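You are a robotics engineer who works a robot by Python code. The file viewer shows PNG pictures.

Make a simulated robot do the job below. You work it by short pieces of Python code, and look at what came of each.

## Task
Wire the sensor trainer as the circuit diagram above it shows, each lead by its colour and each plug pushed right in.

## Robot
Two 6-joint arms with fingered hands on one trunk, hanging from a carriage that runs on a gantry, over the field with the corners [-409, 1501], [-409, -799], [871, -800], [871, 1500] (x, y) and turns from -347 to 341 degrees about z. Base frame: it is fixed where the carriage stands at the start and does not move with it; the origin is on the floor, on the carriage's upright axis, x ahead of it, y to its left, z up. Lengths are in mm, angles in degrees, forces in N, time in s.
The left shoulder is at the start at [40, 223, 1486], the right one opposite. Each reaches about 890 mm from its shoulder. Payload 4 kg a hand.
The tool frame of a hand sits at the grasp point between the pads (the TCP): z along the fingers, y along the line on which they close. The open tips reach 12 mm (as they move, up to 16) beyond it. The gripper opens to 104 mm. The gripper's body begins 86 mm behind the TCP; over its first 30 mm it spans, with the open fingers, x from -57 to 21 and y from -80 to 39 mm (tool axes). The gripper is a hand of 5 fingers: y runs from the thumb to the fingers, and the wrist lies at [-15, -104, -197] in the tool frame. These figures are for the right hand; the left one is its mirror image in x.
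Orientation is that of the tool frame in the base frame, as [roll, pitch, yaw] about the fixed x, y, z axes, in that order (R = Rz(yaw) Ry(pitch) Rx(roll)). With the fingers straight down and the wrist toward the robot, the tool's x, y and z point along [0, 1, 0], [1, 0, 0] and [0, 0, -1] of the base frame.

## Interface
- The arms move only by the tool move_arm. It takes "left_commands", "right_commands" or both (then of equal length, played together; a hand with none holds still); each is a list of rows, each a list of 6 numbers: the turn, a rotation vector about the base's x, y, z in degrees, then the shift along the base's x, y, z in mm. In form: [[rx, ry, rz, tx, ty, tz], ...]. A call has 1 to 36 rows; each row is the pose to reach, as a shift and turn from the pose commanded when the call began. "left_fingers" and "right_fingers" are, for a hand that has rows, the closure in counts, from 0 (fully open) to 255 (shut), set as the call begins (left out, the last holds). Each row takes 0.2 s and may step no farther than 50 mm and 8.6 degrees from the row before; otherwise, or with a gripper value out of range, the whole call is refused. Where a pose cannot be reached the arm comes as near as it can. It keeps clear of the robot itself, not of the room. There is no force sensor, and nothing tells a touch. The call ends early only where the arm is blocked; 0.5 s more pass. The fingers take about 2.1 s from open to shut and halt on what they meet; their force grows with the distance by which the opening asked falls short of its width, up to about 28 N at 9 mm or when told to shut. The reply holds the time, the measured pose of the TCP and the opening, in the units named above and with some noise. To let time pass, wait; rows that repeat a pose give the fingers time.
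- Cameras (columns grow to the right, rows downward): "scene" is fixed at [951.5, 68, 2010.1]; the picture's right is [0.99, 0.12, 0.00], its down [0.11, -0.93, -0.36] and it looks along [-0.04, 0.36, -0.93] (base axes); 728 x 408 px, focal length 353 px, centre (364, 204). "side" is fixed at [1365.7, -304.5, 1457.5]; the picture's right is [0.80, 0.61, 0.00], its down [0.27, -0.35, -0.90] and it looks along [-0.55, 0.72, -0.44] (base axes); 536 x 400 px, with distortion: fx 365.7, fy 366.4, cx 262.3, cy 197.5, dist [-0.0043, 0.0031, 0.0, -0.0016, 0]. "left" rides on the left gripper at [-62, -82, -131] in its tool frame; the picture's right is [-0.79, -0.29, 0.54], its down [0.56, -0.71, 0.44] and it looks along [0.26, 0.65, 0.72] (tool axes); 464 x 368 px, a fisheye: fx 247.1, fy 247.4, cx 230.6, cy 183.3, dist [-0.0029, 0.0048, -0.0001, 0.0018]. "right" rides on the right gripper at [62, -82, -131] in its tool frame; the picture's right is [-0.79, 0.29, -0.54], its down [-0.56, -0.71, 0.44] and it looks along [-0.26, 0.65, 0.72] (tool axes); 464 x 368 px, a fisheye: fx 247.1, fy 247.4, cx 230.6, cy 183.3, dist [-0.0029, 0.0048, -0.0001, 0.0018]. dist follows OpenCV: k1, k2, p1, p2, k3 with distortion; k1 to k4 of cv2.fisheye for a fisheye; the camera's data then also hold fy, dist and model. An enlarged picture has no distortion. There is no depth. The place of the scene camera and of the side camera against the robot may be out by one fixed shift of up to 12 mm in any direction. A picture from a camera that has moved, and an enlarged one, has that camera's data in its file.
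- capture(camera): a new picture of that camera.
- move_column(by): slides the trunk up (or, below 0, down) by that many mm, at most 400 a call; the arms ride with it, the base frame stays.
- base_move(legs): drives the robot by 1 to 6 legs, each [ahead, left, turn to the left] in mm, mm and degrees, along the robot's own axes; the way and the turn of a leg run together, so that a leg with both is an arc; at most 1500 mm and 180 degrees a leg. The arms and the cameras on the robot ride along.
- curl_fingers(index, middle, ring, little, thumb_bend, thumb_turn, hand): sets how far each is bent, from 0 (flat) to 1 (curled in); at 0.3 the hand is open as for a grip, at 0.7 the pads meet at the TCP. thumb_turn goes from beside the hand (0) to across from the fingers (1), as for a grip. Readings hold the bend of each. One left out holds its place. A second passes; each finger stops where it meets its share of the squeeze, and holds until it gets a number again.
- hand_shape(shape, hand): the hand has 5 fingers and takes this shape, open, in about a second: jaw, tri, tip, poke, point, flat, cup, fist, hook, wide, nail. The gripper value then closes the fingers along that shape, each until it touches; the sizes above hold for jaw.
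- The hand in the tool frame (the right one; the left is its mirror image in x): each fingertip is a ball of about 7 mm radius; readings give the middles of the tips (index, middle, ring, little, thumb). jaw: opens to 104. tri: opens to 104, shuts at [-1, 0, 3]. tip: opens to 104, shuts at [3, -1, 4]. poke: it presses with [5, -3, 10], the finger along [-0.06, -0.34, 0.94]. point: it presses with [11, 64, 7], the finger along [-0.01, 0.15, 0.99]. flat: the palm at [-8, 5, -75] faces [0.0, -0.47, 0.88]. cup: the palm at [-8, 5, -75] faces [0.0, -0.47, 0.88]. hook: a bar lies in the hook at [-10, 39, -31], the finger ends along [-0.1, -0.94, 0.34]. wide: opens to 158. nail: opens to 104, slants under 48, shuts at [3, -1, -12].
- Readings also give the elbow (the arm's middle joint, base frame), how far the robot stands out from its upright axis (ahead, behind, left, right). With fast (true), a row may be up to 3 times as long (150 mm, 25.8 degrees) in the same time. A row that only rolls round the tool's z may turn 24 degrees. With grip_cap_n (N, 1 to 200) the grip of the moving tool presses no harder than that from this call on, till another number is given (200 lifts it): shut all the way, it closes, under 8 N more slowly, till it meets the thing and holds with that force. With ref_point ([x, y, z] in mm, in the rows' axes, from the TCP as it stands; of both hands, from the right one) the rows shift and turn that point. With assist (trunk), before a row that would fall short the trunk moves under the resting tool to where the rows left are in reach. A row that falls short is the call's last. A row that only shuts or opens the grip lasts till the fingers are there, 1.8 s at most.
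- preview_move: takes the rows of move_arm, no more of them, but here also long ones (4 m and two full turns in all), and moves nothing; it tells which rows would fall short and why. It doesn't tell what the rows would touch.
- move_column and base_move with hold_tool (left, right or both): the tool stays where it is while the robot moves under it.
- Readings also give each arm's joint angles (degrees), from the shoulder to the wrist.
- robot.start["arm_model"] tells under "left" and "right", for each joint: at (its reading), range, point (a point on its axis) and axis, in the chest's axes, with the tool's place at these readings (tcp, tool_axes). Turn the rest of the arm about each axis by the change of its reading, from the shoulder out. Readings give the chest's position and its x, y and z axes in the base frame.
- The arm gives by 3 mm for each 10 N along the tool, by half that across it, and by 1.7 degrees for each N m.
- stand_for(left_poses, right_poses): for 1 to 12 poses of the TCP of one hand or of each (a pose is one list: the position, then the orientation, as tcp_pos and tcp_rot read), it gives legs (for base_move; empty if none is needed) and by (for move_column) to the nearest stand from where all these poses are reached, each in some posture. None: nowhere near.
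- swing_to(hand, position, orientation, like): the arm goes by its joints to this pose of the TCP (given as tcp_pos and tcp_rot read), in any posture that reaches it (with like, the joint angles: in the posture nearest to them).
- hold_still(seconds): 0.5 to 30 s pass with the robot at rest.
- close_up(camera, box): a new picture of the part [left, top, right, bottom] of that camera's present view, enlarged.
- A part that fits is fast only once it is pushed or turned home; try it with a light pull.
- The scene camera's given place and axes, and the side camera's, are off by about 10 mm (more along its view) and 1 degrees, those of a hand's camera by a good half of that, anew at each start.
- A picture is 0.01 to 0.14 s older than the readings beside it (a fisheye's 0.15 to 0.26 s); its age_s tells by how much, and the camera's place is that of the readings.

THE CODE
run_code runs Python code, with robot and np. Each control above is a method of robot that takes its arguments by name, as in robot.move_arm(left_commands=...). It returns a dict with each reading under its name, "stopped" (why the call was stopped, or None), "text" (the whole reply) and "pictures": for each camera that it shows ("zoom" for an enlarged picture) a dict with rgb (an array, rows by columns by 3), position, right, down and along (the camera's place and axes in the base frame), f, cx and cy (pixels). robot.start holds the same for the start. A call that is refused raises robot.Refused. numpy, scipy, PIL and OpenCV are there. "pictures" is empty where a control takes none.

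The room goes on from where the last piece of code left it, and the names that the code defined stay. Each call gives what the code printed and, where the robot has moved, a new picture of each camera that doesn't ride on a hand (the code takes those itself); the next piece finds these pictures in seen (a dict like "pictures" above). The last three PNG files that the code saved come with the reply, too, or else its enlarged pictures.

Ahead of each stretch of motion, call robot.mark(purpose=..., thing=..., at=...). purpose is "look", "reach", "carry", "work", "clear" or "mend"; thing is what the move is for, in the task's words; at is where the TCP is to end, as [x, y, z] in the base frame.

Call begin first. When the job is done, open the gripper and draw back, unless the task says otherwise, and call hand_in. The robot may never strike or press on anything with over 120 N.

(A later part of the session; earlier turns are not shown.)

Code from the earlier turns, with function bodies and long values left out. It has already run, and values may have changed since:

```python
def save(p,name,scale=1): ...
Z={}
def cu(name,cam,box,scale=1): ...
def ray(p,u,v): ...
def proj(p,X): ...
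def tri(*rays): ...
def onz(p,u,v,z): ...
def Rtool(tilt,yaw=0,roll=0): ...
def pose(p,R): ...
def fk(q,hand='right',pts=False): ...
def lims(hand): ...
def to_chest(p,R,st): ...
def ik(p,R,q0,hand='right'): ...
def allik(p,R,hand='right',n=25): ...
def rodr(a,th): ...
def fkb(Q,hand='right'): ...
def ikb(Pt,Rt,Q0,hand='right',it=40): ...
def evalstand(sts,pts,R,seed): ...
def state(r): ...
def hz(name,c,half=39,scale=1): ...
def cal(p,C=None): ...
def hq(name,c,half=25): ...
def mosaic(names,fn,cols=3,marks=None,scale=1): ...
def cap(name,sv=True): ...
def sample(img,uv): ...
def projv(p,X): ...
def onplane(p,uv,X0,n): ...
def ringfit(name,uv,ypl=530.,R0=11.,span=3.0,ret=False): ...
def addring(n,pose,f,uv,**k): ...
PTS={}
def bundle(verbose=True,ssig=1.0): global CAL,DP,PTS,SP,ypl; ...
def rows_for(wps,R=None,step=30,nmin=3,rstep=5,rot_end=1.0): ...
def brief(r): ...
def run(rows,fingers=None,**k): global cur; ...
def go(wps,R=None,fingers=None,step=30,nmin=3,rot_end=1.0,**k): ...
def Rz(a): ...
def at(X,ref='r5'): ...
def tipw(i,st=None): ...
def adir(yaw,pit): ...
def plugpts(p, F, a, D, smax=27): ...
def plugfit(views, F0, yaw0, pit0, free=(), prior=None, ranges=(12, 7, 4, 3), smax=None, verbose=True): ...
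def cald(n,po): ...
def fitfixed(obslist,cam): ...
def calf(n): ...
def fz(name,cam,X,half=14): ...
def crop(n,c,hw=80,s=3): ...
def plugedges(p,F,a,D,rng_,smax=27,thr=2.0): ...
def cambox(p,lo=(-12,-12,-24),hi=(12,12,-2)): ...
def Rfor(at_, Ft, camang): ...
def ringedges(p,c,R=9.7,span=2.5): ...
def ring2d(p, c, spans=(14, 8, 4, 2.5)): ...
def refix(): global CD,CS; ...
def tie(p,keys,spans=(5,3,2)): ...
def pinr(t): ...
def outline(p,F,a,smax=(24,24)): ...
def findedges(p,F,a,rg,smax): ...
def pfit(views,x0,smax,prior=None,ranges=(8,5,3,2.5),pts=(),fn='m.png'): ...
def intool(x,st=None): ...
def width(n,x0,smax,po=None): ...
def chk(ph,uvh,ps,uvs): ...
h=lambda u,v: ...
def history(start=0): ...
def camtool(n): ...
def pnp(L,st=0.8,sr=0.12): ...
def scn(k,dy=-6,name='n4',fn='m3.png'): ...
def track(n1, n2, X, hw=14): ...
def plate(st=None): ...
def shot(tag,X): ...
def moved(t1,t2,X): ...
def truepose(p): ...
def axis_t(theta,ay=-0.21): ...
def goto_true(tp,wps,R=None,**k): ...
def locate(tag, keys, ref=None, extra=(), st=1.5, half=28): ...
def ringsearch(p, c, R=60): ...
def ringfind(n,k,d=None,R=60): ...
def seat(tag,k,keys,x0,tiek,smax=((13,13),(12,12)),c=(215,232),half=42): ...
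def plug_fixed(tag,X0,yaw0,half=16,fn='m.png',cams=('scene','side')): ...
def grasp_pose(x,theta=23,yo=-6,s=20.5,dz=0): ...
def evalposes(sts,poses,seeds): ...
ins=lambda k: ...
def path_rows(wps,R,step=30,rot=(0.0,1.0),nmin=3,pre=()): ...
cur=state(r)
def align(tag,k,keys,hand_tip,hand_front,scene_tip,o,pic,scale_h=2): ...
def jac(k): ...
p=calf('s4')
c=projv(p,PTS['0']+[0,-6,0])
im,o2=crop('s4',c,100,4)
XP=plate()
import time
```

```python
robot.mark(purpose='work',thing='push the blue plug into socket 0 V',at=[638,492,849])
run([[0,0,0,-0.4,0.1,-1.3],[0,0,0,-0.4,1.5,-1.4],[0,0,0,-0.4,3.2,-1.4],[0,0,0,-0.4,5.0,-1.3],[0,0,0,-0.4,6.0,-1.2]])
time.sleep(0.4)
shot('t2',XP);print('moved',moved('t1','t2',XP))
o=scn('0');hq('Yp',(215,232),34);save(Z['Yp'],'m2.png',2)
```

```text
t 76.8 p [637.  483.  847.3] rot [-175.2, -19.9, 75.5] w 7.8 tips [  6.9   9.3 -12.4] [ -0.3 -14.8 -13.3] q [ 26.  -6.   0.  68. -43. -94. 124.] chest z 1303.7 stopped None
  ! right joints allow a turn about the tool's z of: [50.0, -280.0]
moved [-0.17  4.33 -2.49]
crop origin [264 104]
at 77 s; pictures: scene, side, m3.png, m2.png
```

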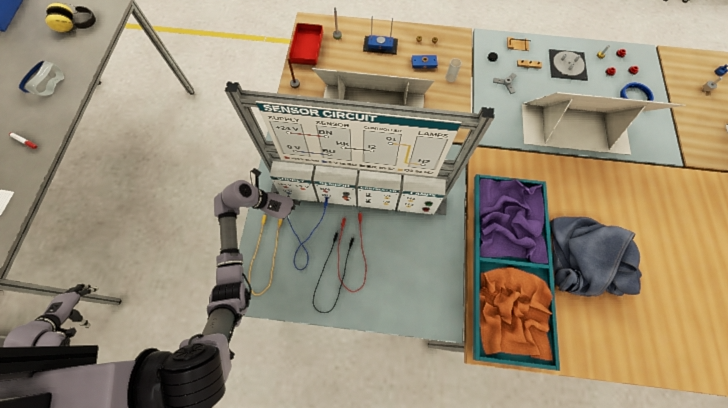

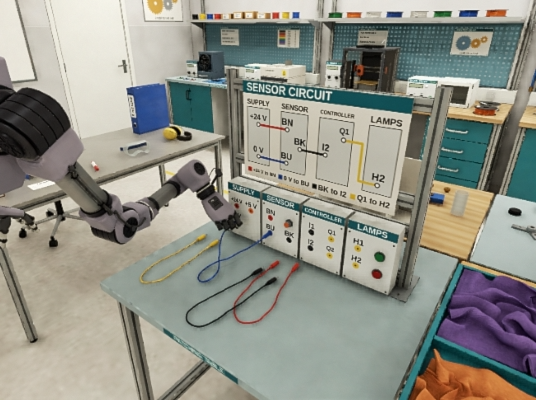

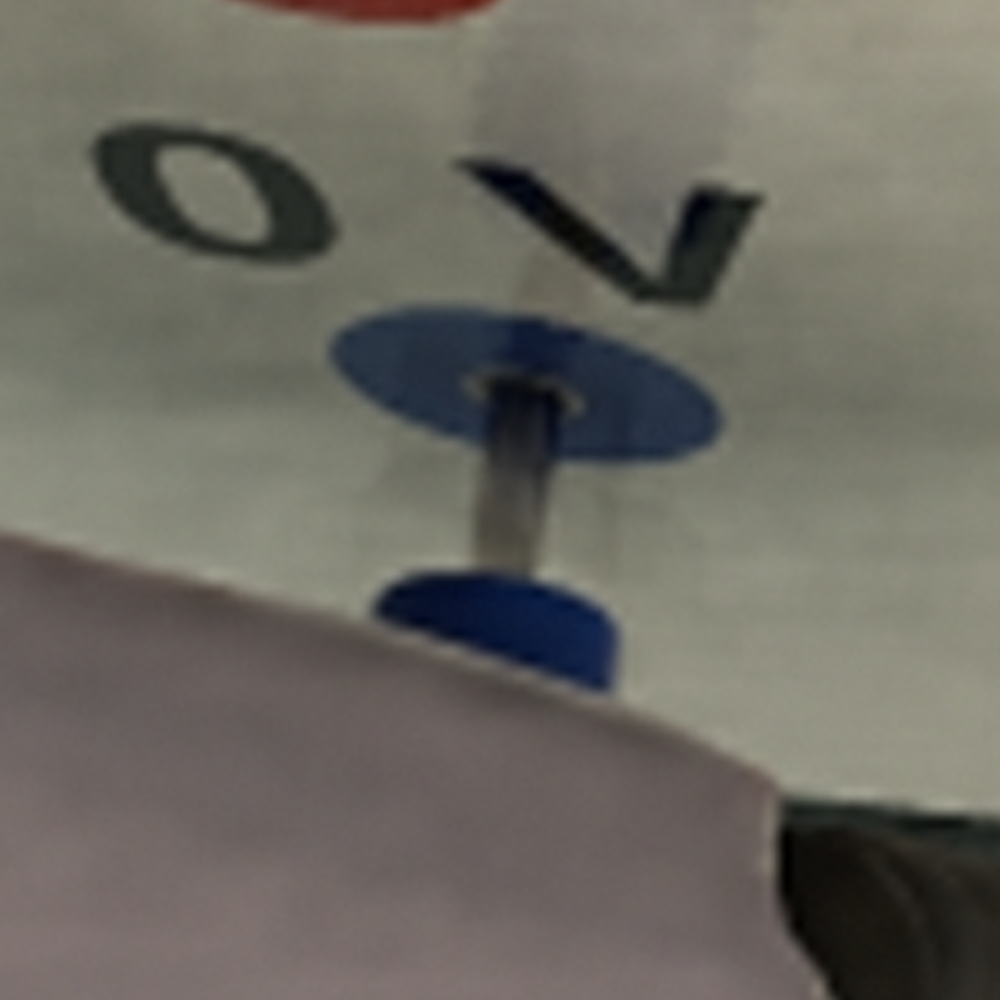

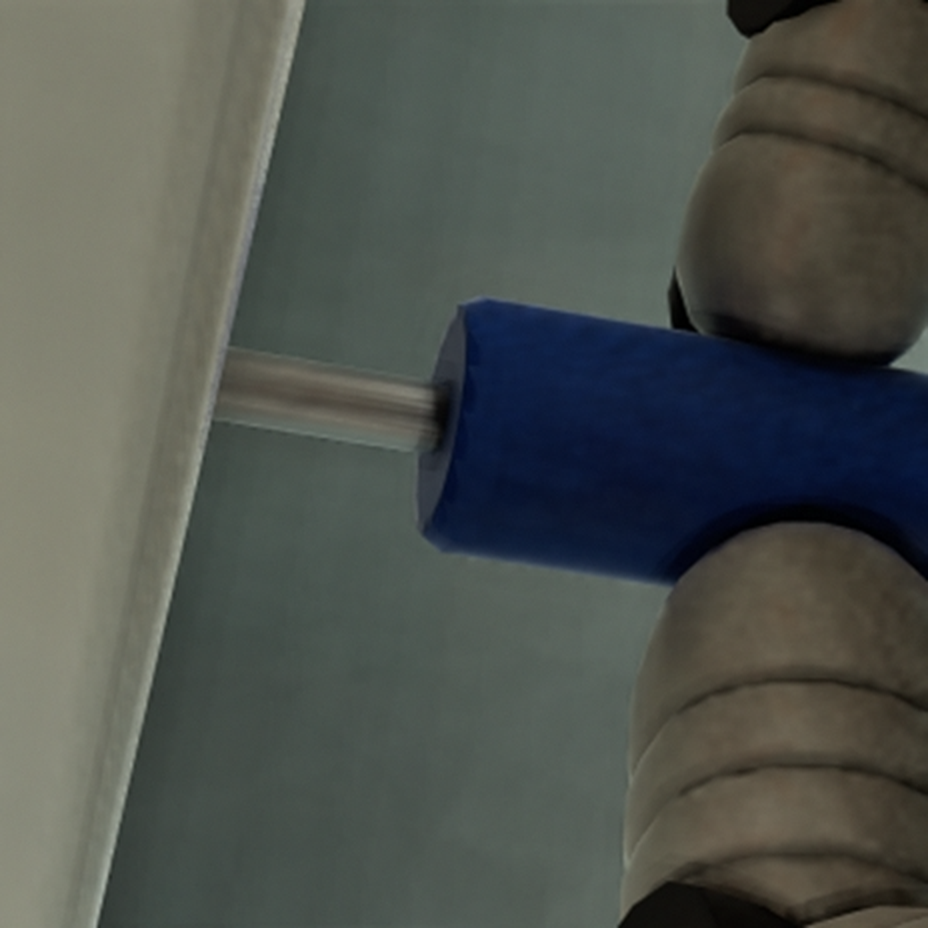

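```python
def inhand(pic,Ft0,th0,sm=(12,12)):
    p=cal(Z[pic]);tp=truepose(p);p['skip']=(1,2)
    F=tp['p']+tp['R']@Ft0;a=tp['R']@axis_t(th0,-0.24)
    x0=np.r_[F,np.degrees(np.arctan2(-a[0],a[1])),np.degrees(np.arcsin(a[2]))]
    print(adir(*x0[3:]),a)
    return p,tp,x0
p,tp,x0=inhand('Yp',np.array([19.6,-3.55,-1.56]),20.4)
print(x0,tp)
ps=tie(calf('n4'),['24']) if False else calf('n4');ps['skip']=(1,2)
x=pfit([p],x0,[(12,12)],prior=lambda x:[(x[2]-x0[2])/1.0],ranges=(12,8,5,3));intool(x,tp)
```

```text
[-0.02  1.    0.01] [-0.02  1.    0.01]
[638.76 500.9  855.66   1.1    0.63] {'p': array([637.63, 482.81, 847.26]), 'R': array([[ 0.23,  0.97,  0.  ],
       [ 0.91, -0.22,  0.35],
       [ 0.34, -0.08, -0.94]])}
F [639.39, 500.39, 854.1] yaw/pitch [2.8, 3.1] tip [638.72, 514.3, 854.85] [(57, 55, 0.23)]
in tool F [18.75, -2.7, -0.28] axis [0.916, -0.271, 0.297] theta 18.0 pinch [3.5, 1.81, -5.22]
at 77 s; pictures: m.png
```

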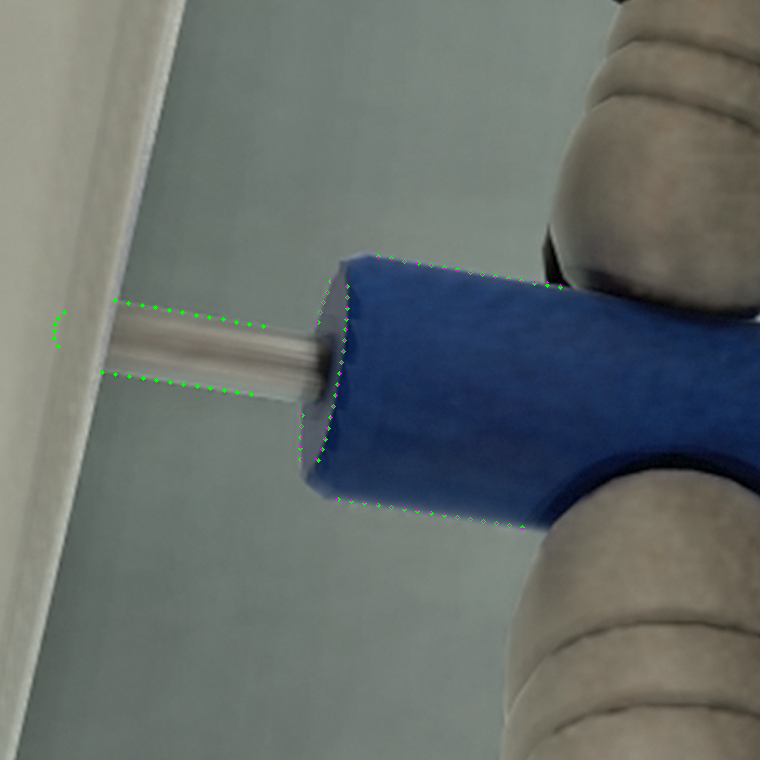

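```python
ref=[float(v) for v in cur['R']@np.array([3.5,1.3,-8])]
rows=[[0,0,0,-0.8,0.8,1.3],[0,0,0,-1.2,2.2,1.8],[2.5,0,0,-1.2,3.0,1.8],[5.5,0,0,-1.2,3.4,1.8],[8,0,0,-1.2,3.6,1.8]]
print(robot.preview_move(right_commands=rows,ref_point=ref)['text'][:400])
run(rows,ref_point=ref)
time.sleep(0.4)
o=scn('0');hq('Yp',(215,232),42);save(Z['Yp'],'m2.png',2)
```

```text
every row is in reach
right fingertips at the last pose, as now bent (base frame): [[646.0, 486.0, 863.0], [630.0, 455.0, 894.0], [624.0, 438.0, 893.0], [617.0, 422.0, 891.0], [622.0, 485.0, 863.0]]
t 78.1 p [636.2 487.8 849.6] rot [-173.1, -27.6, 74.7] w 6.5 tips [  6.8   8.  -11.7] [  1.1 -13.3 -12.4] q [ 22.  -7.   0.  71. -46. -88. 128.] chest z 1303.7 stopped None
  ! right joints allow a turn about the tool's z of: [50.0, -290.0]
crop origin [264 104]
at 78 s; pictures: scene, side, m3.png, m2.png
```

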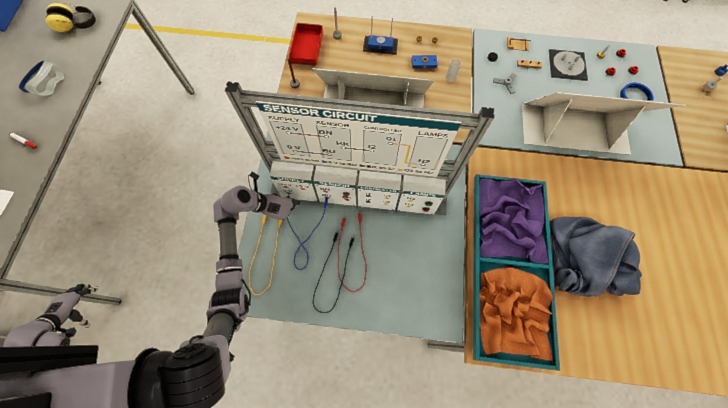

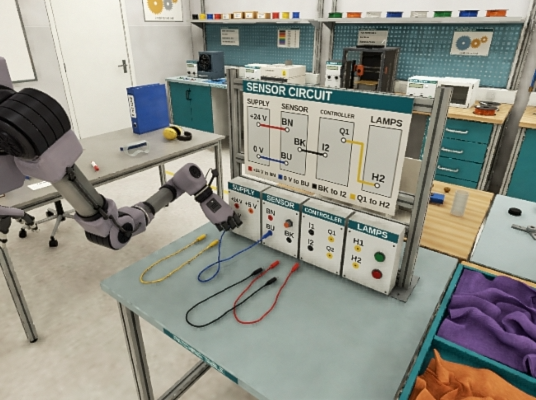

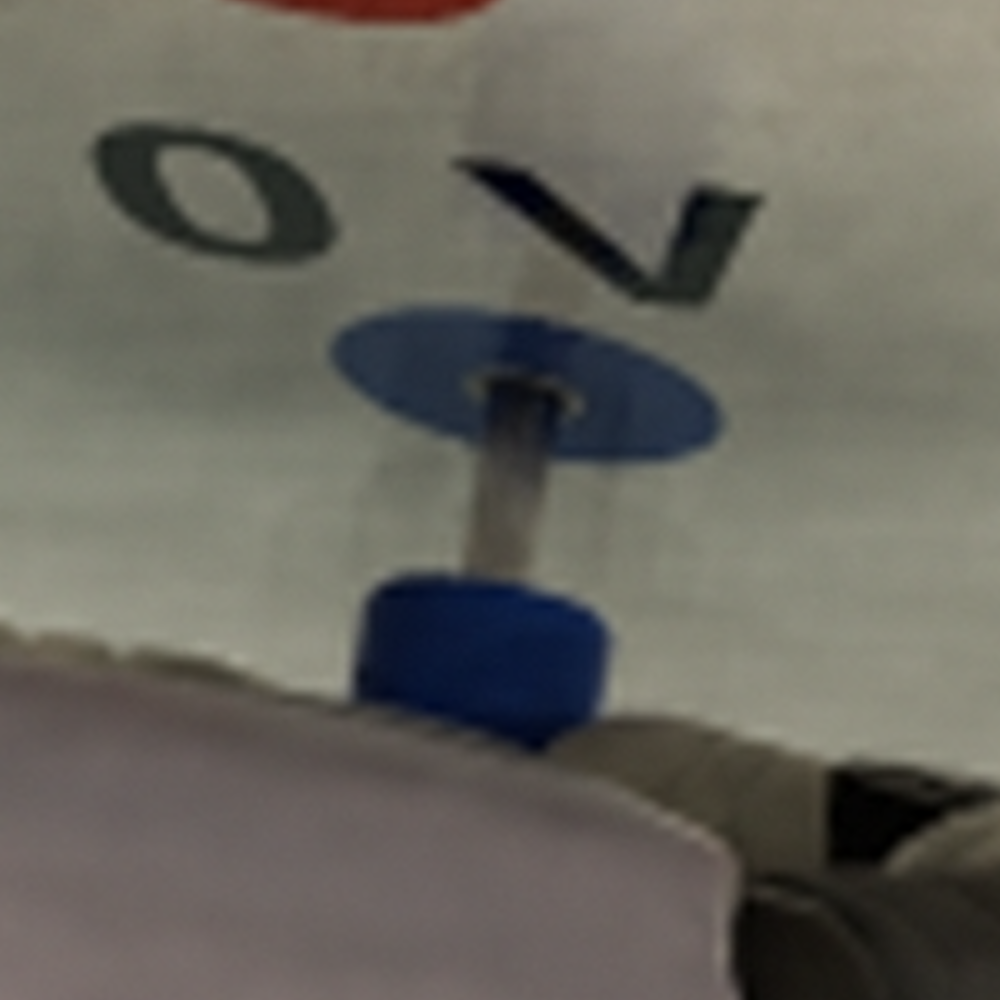

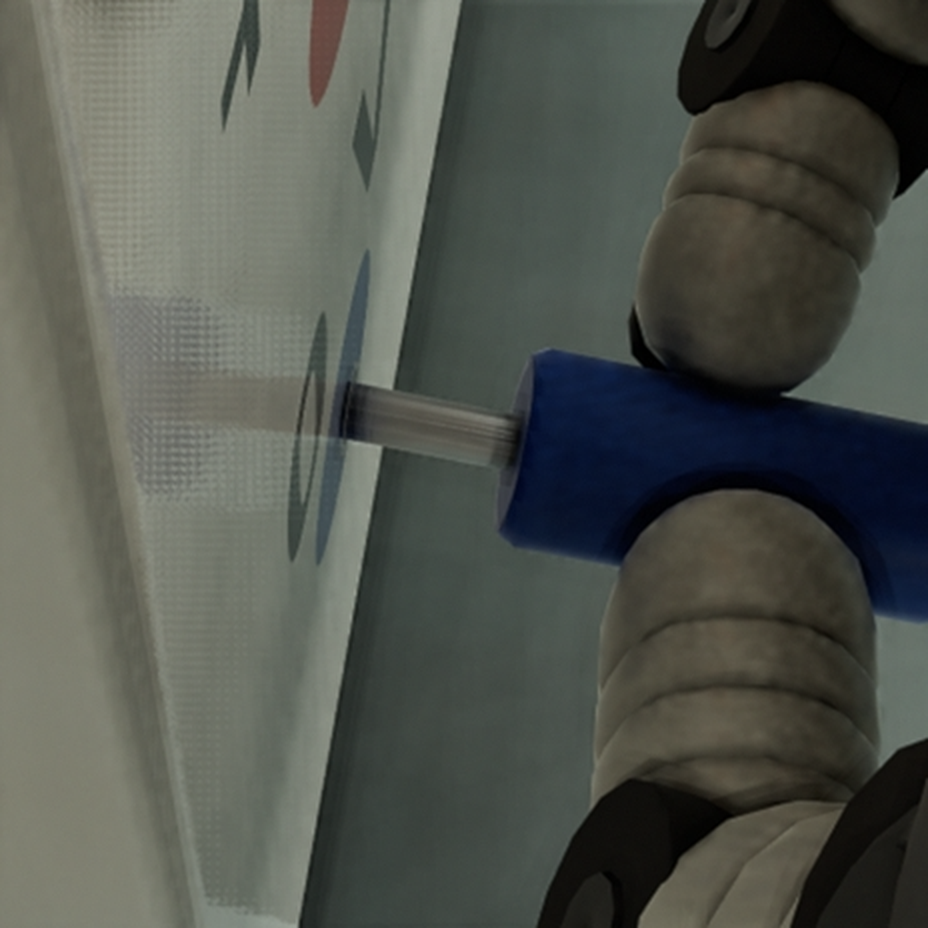

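```python
x0=np.r_[PTS['0']+[0,-10.8,0],0,0]
cap('ref',False)
nm=locate('Z_',['0','5','BU'])
mosaic(nm,'m1.png',cols=3)
p=cal(Z['Yp']);p['skip']=(1,2);tp=truepose(p)
print(tp['p'],projv(p,PTS['0'])*2)
```

```text
[637.53 487.85 851.07] [299.3  434.03]
at 78 s; pictures: m1.png
```

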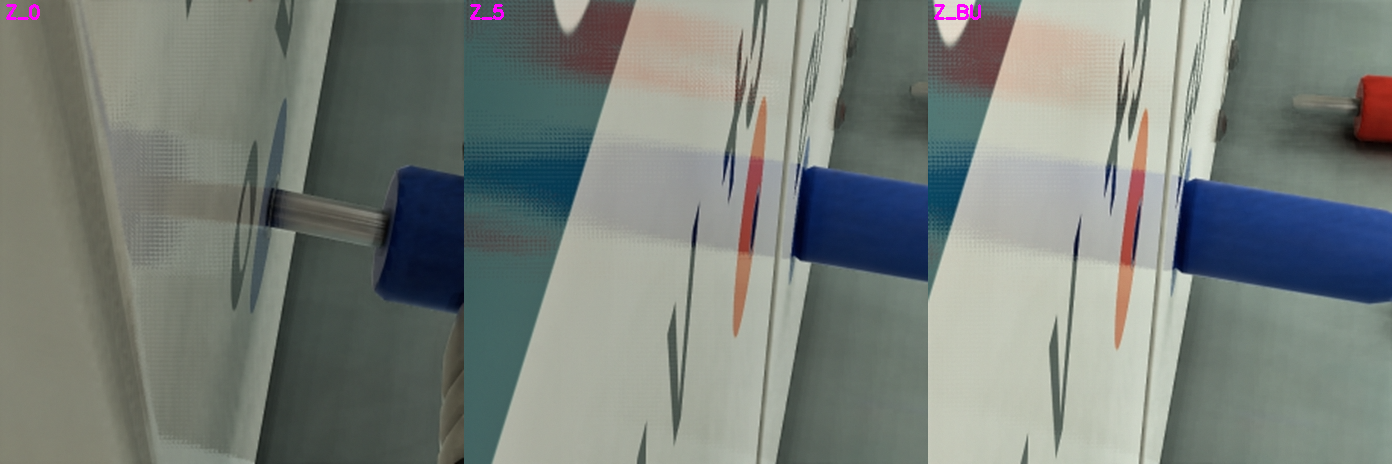

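```python
L=[(n,PTS[n[2:]],ringfind(n,n[2:]),1.0) for n in ['Z_0','Z_5']]
DP['Z_']=pnp(L,st=2.5)
ph=cald('Yp','Z_');ph['skip']=(2,);ps=tie(calf('n4'),['0']);ps['skip']=(1,2)
x=pfit([ph,ps],np.r_[PTS['0']+[0,-10.8,0],0,0],[(6,6),(6,6)],ranges=(8,6,4,3,2.5))
tp=truepose(ph);print(tp['p'],cur['p'],'gap',PTS['0'][1]-x[1]);intool(x,tp)
```

```text
ring Z_0 0 [32.0, -21.3] scale -0.066 med 0.99 22 q 23.0
 ring Z_5 5 [47.3, -51.9] scale 0.035 med 0.64 26 q 26.0
pnp [-3.9, 2.73, 4.58] [0.01, 0.03, -0.36] res [1.5, 0.1, -1.5, -0.1, -1.6, 1.1, 1.8, 0.1, 0.3, -3.0]
F [637.92, 502.51, 855.91] yaw/pitch [-0.4, 4.3] tip [638.02, 516.42, 856.96] [(42, 34, 0.32), (18, 17, 0.27)]
[637.66 491.   845.5 ] [636.2 487.8 849.6] gap 10.852271641231539
in tool F [14.73, -3.13, -3.76] axis [0.892, -0.202, 0.404] theta 24.4 pinch [3.5, -0.59, -8.84]
at 78 s; pictures: m.png
```

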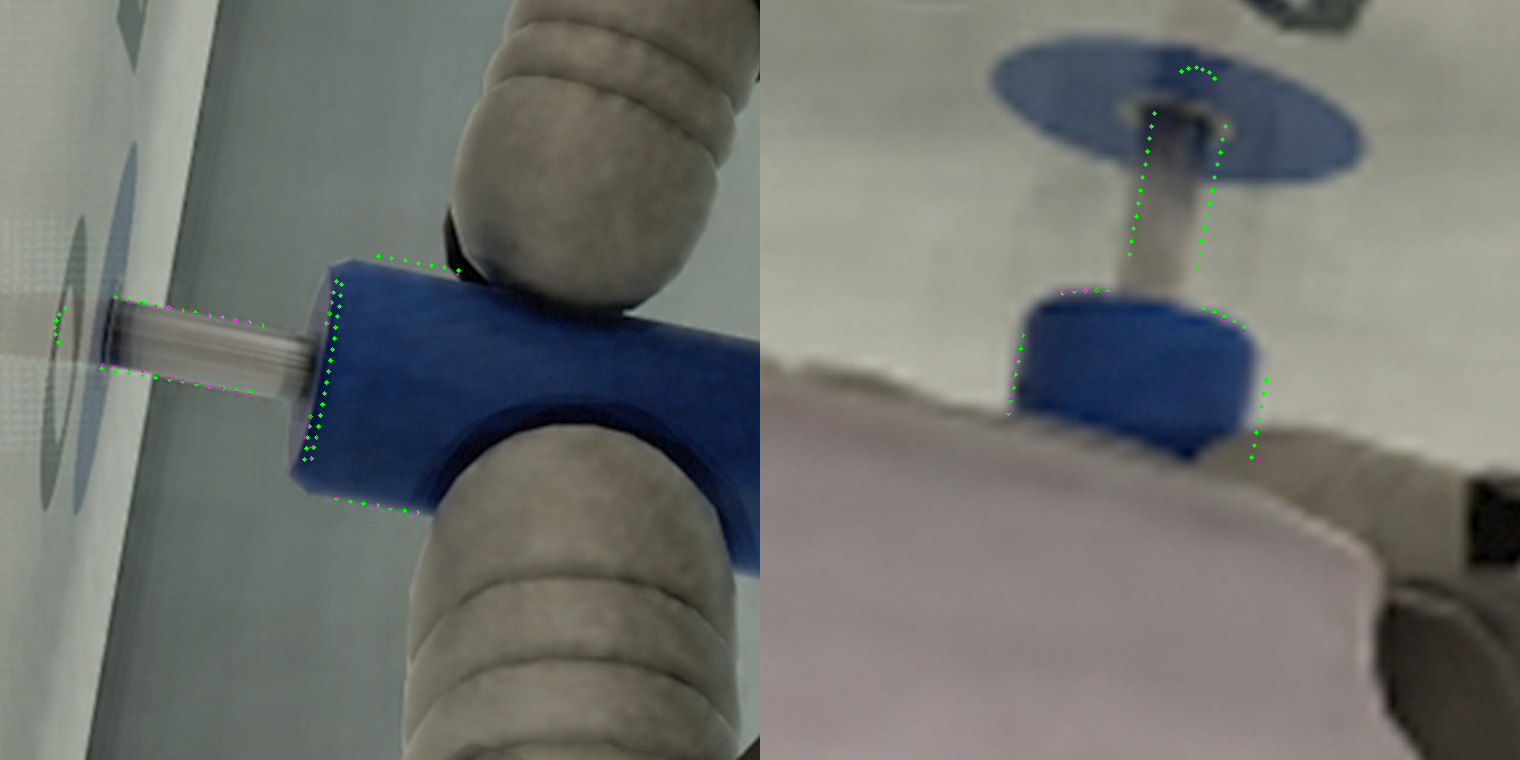

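```python
hh=lambda uv:(np.array(uv,float)+.5)/2-.5
L=[('Yp',PTS['0'],hh((343,407.5)),0.5),('Z_5',PTS['5'],np.array([285.5,217]),1.5)]
DP['Z_']=pnp(L,st=2.0)
ph=cald('Yp','Z_');ph['skip']=(2,);ps=calf('n4');d=(np.array([264,104])+np.array([526,386.5])/5)-projv(ps,PTS['0']);ps['cx']+=d[0];ps['cy']+=d[1];ps['skip']=(2,);print(d)
def inhole(k,w=0.15):
    def pr(x):
        a=adir(*x[3:5]);P=x[:3]+a*(PTS[k][1]-x[1])/a[1];return [(P[0]-PTS[k][0])/w,(P[2]-PTS[k][2])/w]
    return pr
x=pfit([ph,ps],np.r_[PTS['0']+[0,-10.8,0],0,0],[(6,6),(6,6)],prior=inhole('0'),ranges=(8,6,4,3,2.5))
tp=truepose(ph);print(tp['p'],cur['p'],'gap',PTS['0'][1]-x[1]);intool(x,tp)
```

```text
pnp [-3.38, 1.85, 1.46] [0.02, 0.05, -0.55] res [1.6, 0.2, -3.4, -0.3, -1.7, 0.9, 0.7, 0.2, 0.4, -4.6]
[ 0.77 -0.52]
F [637.67, 502.03, 857.2] yaw/pitch [-0.3, 5.2] tip [637.75, 515.92, 858.47] [(54, 41, 0.57), (39, 34, 0.28)]
[636.69 490.46 848.63] [636.2 487.8 849.6] gap 11.329624290761899
in tool F [14.1, -2.22, -2.13] axis [0.9, -0.202, 0.387] theta 23.3 pinch [3.5, 0.16, -6.69]
at 78 s; pictures: m.png
```

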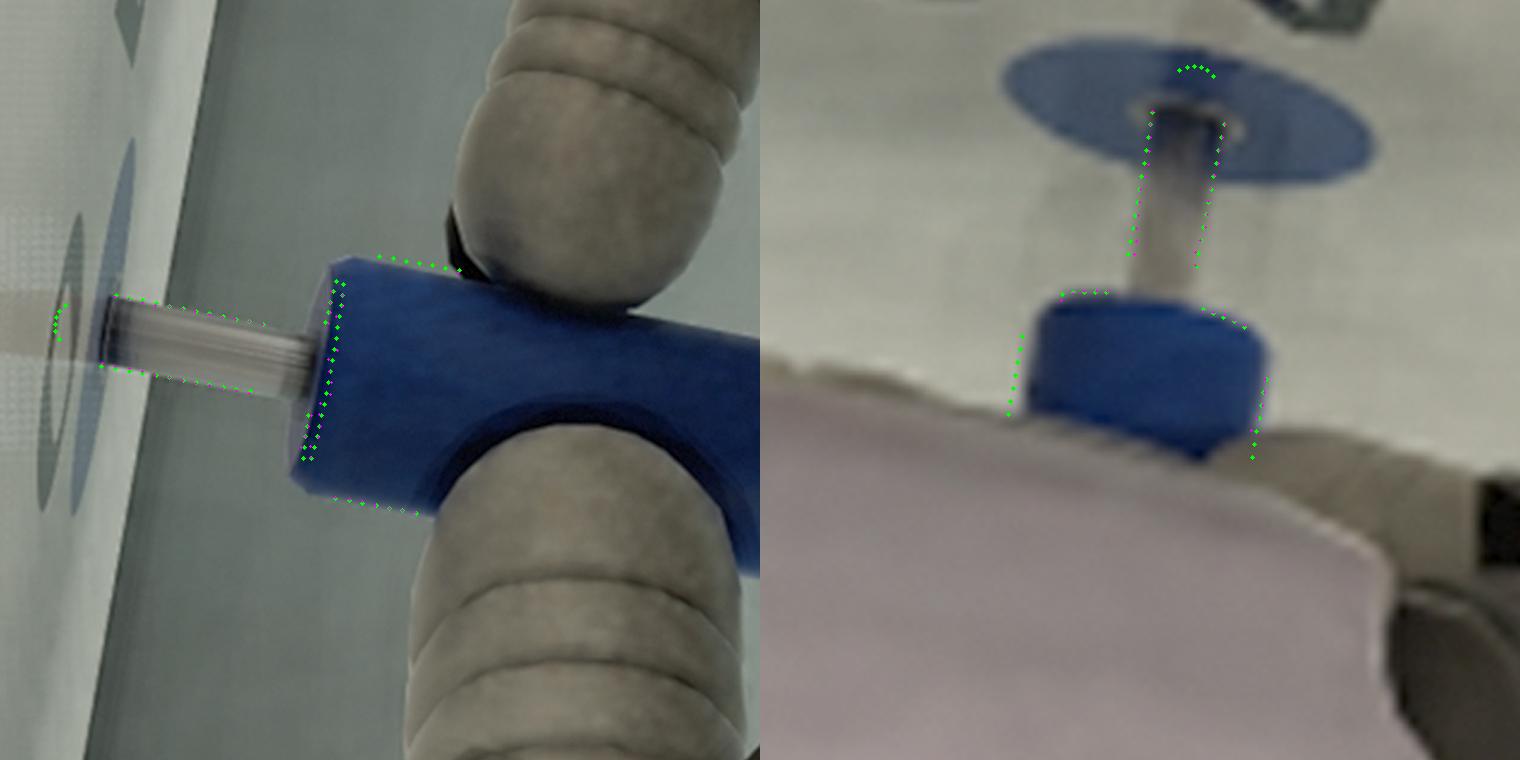

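```python
print(ph['position'])
x=pfit([ph,ps],np.r_[PTS['0']+[0,-10.6,-1.6],1,9],[(6,6),(6,6)],prior=inhole('0',0.3),ranges=(3,3,2.5))
tp=truepose(ph);print(tp['p'],cur['p'],'gap',PTS['0'][1]-x[1]);intool(x,tp)
hq('Yq',(222,232),20);im=(255*(Z['Yq']['rgb']/255.)**0.6).astype(np.uint8);mosaic([im],'m2.png',cols=1,scale=2)
```

```text
[ 573.84  499.64 1004.53]
F [637.85, 502.73, 856.82] yaw/pitch [0.6, 7.4] tip [637.72, 516.57, 858.61] [(55, 51, 0.27), (37, 30, 0.37)]
[636.69 490.46 848.63] [636.2 487.8 849.6] gap 10.630101559115587
in tool F [14.57, -2.14, -1.46] axis [0.91, -0.22, 0.352] theta 21.2 pinch [3.5, 0.54, -5.75]
at 78 s; pictures: m.png, m2.png
```

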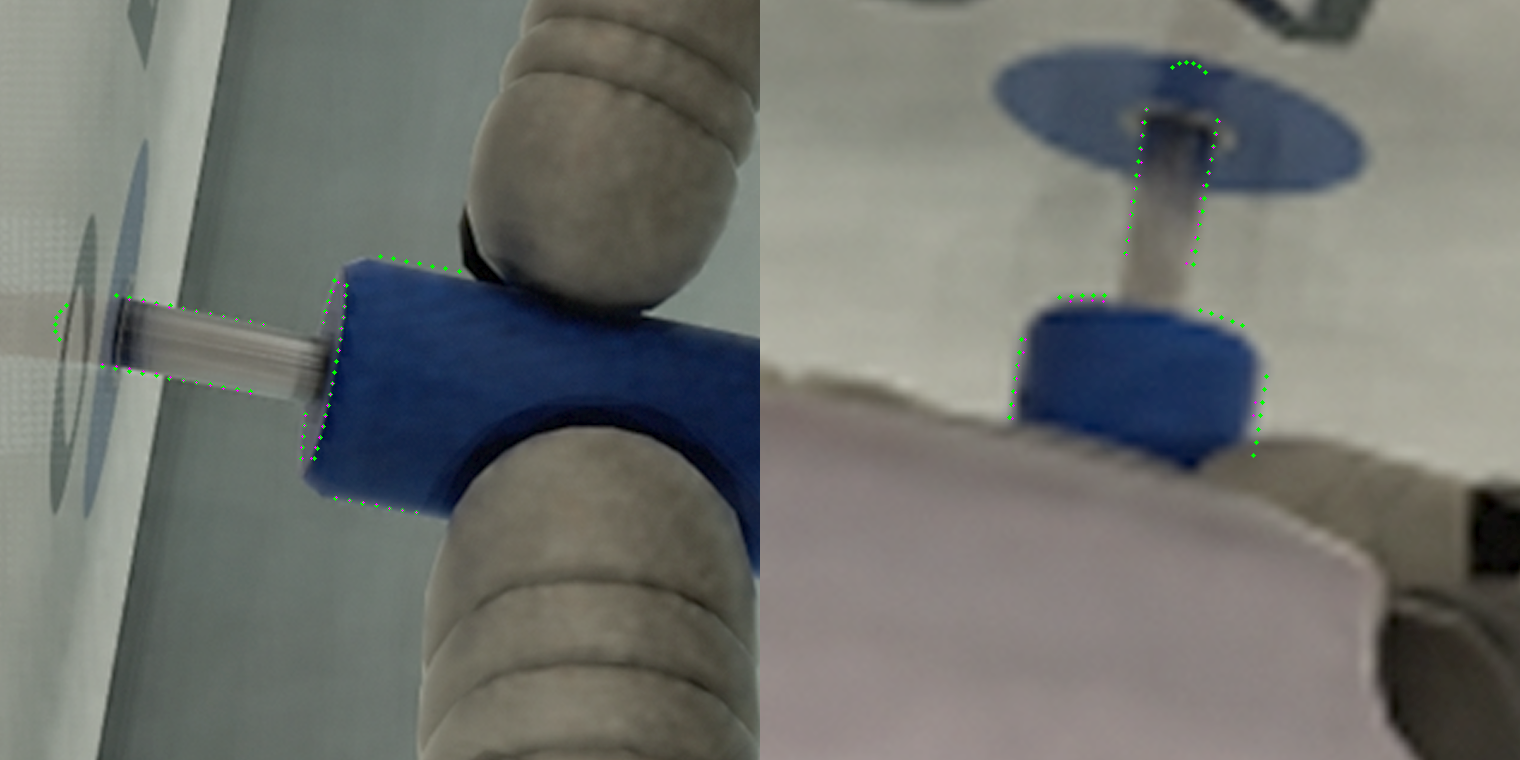

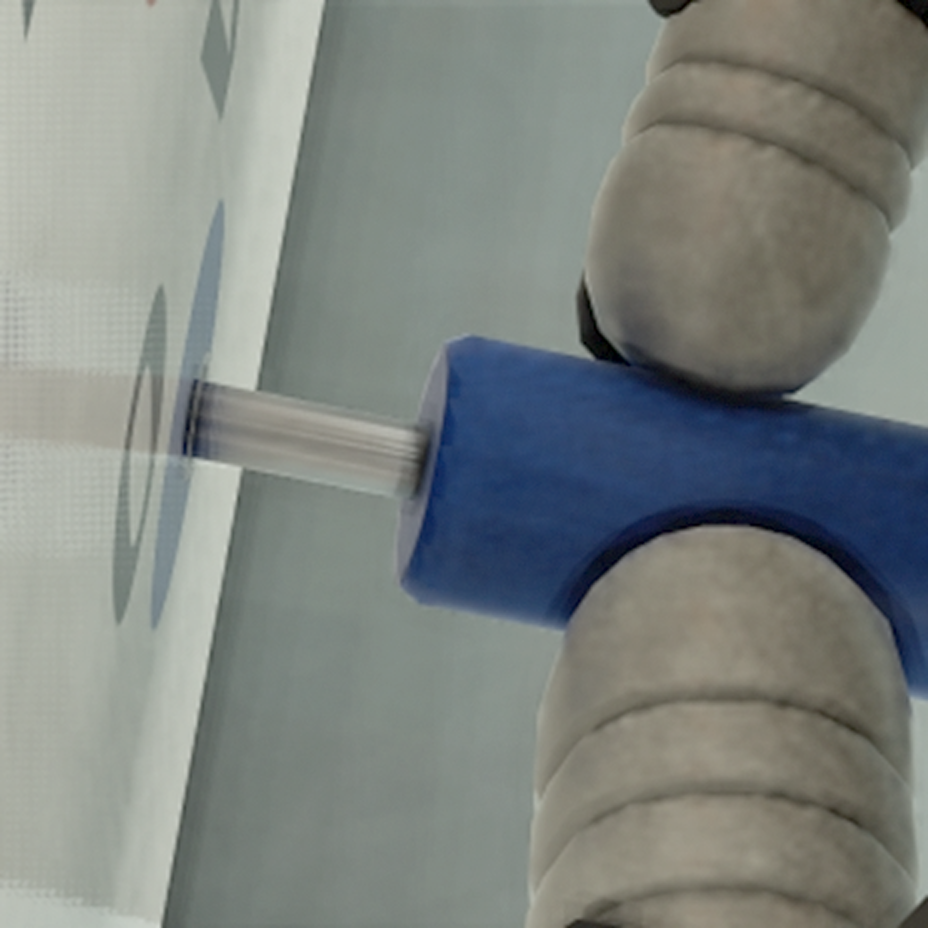

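```python
XP=plate();shot('t0',XP)
run([[0,0,0,0,0,1.2],[0,0,0,0,0,2.4],[0,0,0,0,0,3.0]],fingers=255,grip_cap_n=10)
time.sleep(0.4)
shot('t1',XP);print('moved',moved('t0','t1',XP))
o=scn('0');hq('Yp',(215,232),42);save(Z['Yp'],'m2.png',2)
```

```text
t 78.9 p [636.6 487.9 853.2] rot [-173.1, -27.6, 74.8] w 6.4 tips [  6.6   8.7 -10.5] [  1.1 -13.3 -12.4] q [ 22.  -7.   0.  72. -46. -88. 128.] chest z 1303.7 stopped None
  ! right joints allow a turn about the tool's z of: [50.0, -290.0]
moved [ 0.2  -2.37  2.41]
crop origin [264 104]
at 79 s; pictures: scene, side, m3.png, m2.png
```

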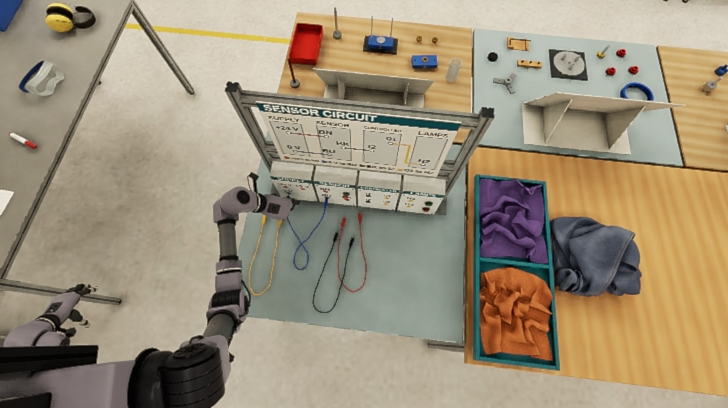

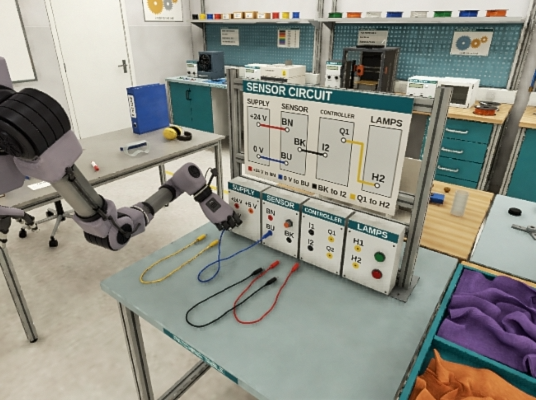

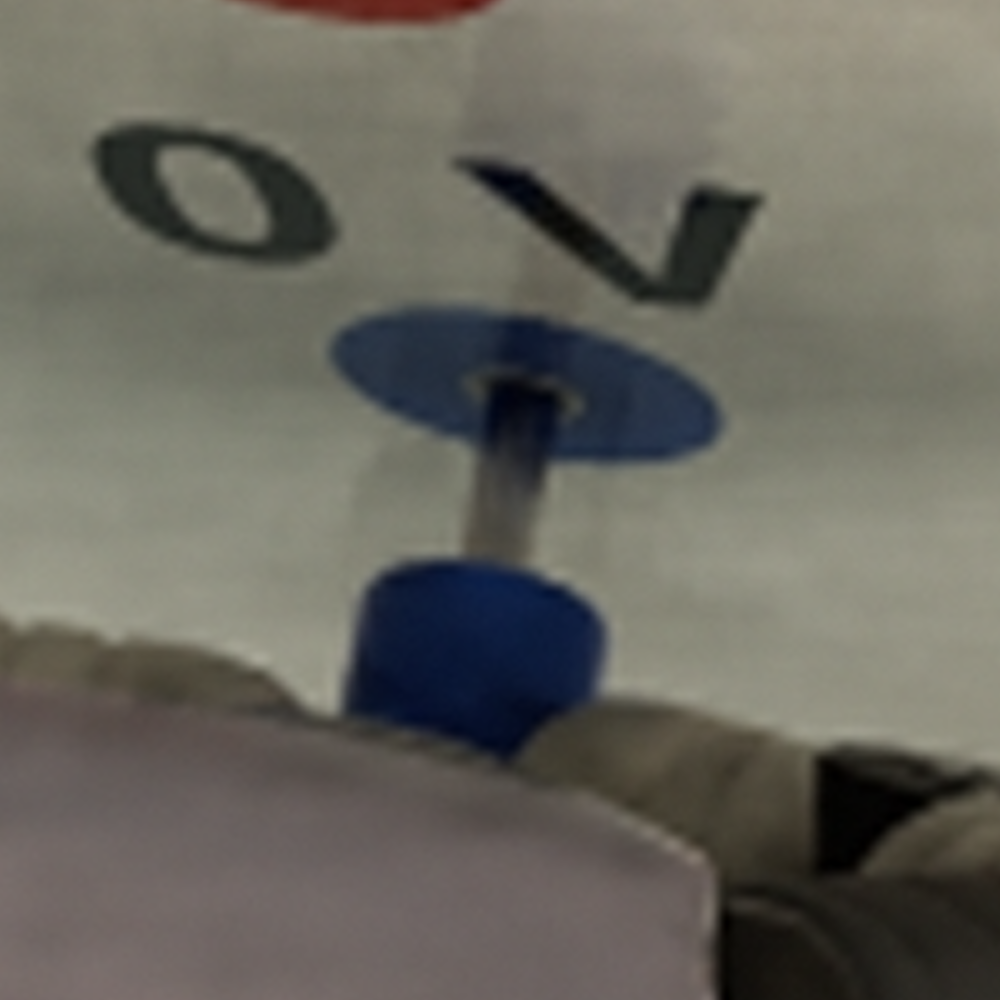

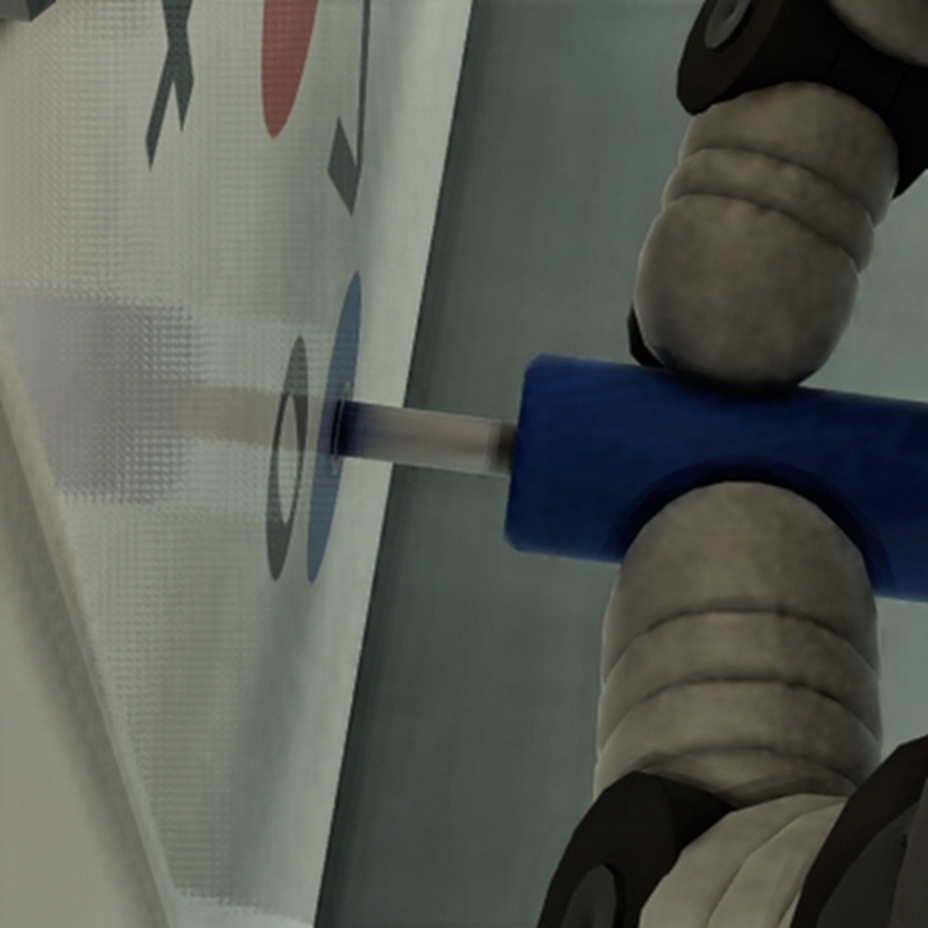

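```python
def seat2(k,pic,ringuv,x0,sring=None,sm=((6,6),(6,6)),o=(264,104),ranges=(5,4,3,2.5)):
    DP['S']=pnp([(pic,PTS[k],hh(ringuv),0.5)],st=2.0)
    ph=cald(pic,'S');ph['skip']=(2,);ps=calf('n4')
    if sring is not None:
        d=(np.array(o)+np.array(sring)/5)-projv(ps,PTS[k]);ps['cx']+=d[0];ps['cy']+=d[1]
    ps['skip']=(2,)
    x=pfit([ph,ps],x0,list(sm),prior=inhole(k,0.3),ranges=ranges)
    tp=truepose(ph);print('true',tp['p'],'reading',cur['p'],'gap',round(PTS[k][1]-x[1],2),'cam',ph['position']);intool(x,tp);return x,tp
x,tp=seat2('0','Yp',(334.5,427),np.r_[PTS['0']+[0,-10.8,0],0,0],(526,386.5))
```

```text
pnp [-1.62, 0.82, -0.38] [-0.01, -0.02, 0.0] res [-0.0, 0.0, -0.8, 0.4, -0.2, -0.1, -0.1, 0.0]
F [637.91, 501.97, 858.21] yaw/pitch [0.5, 1.2] tip [637.79, 515.91, 858.5] [(48, 40, 0.69), (41, 36, 0.37)]
true [635.83 489.69 853.02] reading [636.6 487.9 853.2] gap 11.39 cam [ 573.7   498.34 1009.26]
in tool F [13.38, -1.1, 1.29] axis [0.862, -0.219, 0.458] theta 28.0 pinch [3.5, 1.41, -3.96]
at 79 s; pictures: m.png
```

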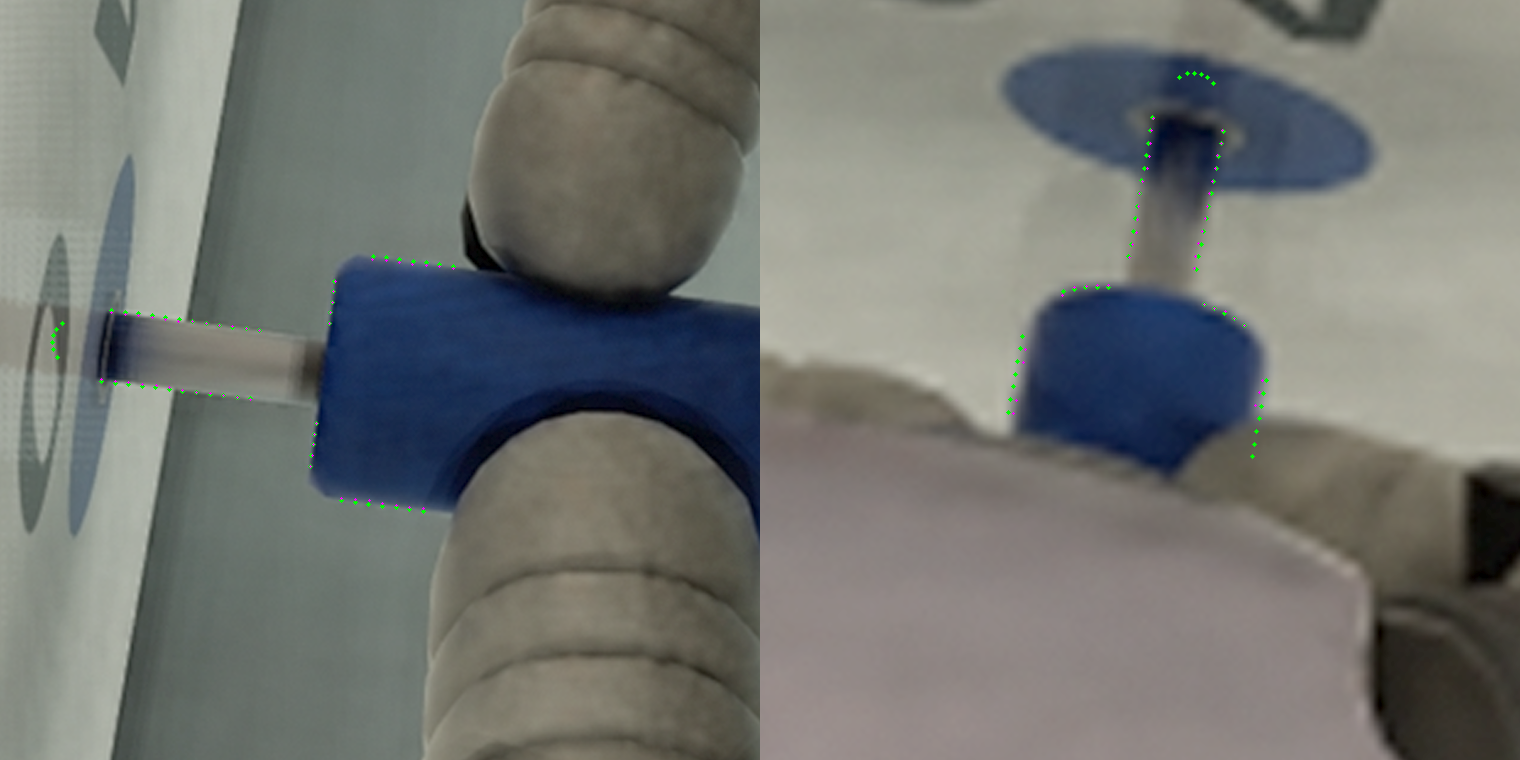

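```python
run([[0,0,0,0,0.5,0],[0,0,0,-0.2,2.2,0.3],[0,0,0,-0.5,4.5,0.8],[0,0,0,-0.8,7,1.2]],fingers=255,grip_cap_n=20)
time.sleep(0.4)
shot('t2',XP);print('moved',moved('t1','t2',XP))
o=scn('0');hq('Yp',(215,232),42);save(Z['Yp'],'m2.png',2)
```

```text
t 80.2 p [635.9 493.2 853. ] rot [-173.2, -27.5, 74.9] w 4.4 tips [  6.9   7.9 -11.7] [ -0.5 -11.8 -13.4] q [ 23.  -7.   0.  70. -46. -88. 128.] chest z 1302.9 stopped None
  ! right joints allow a turn about the tool's z of: [50.0, -280.0]
moved [-0.35  6.26  0.12]
crop origin [264 104]
at 80 s; pictures: scene, side, m3.png, m2.png
```

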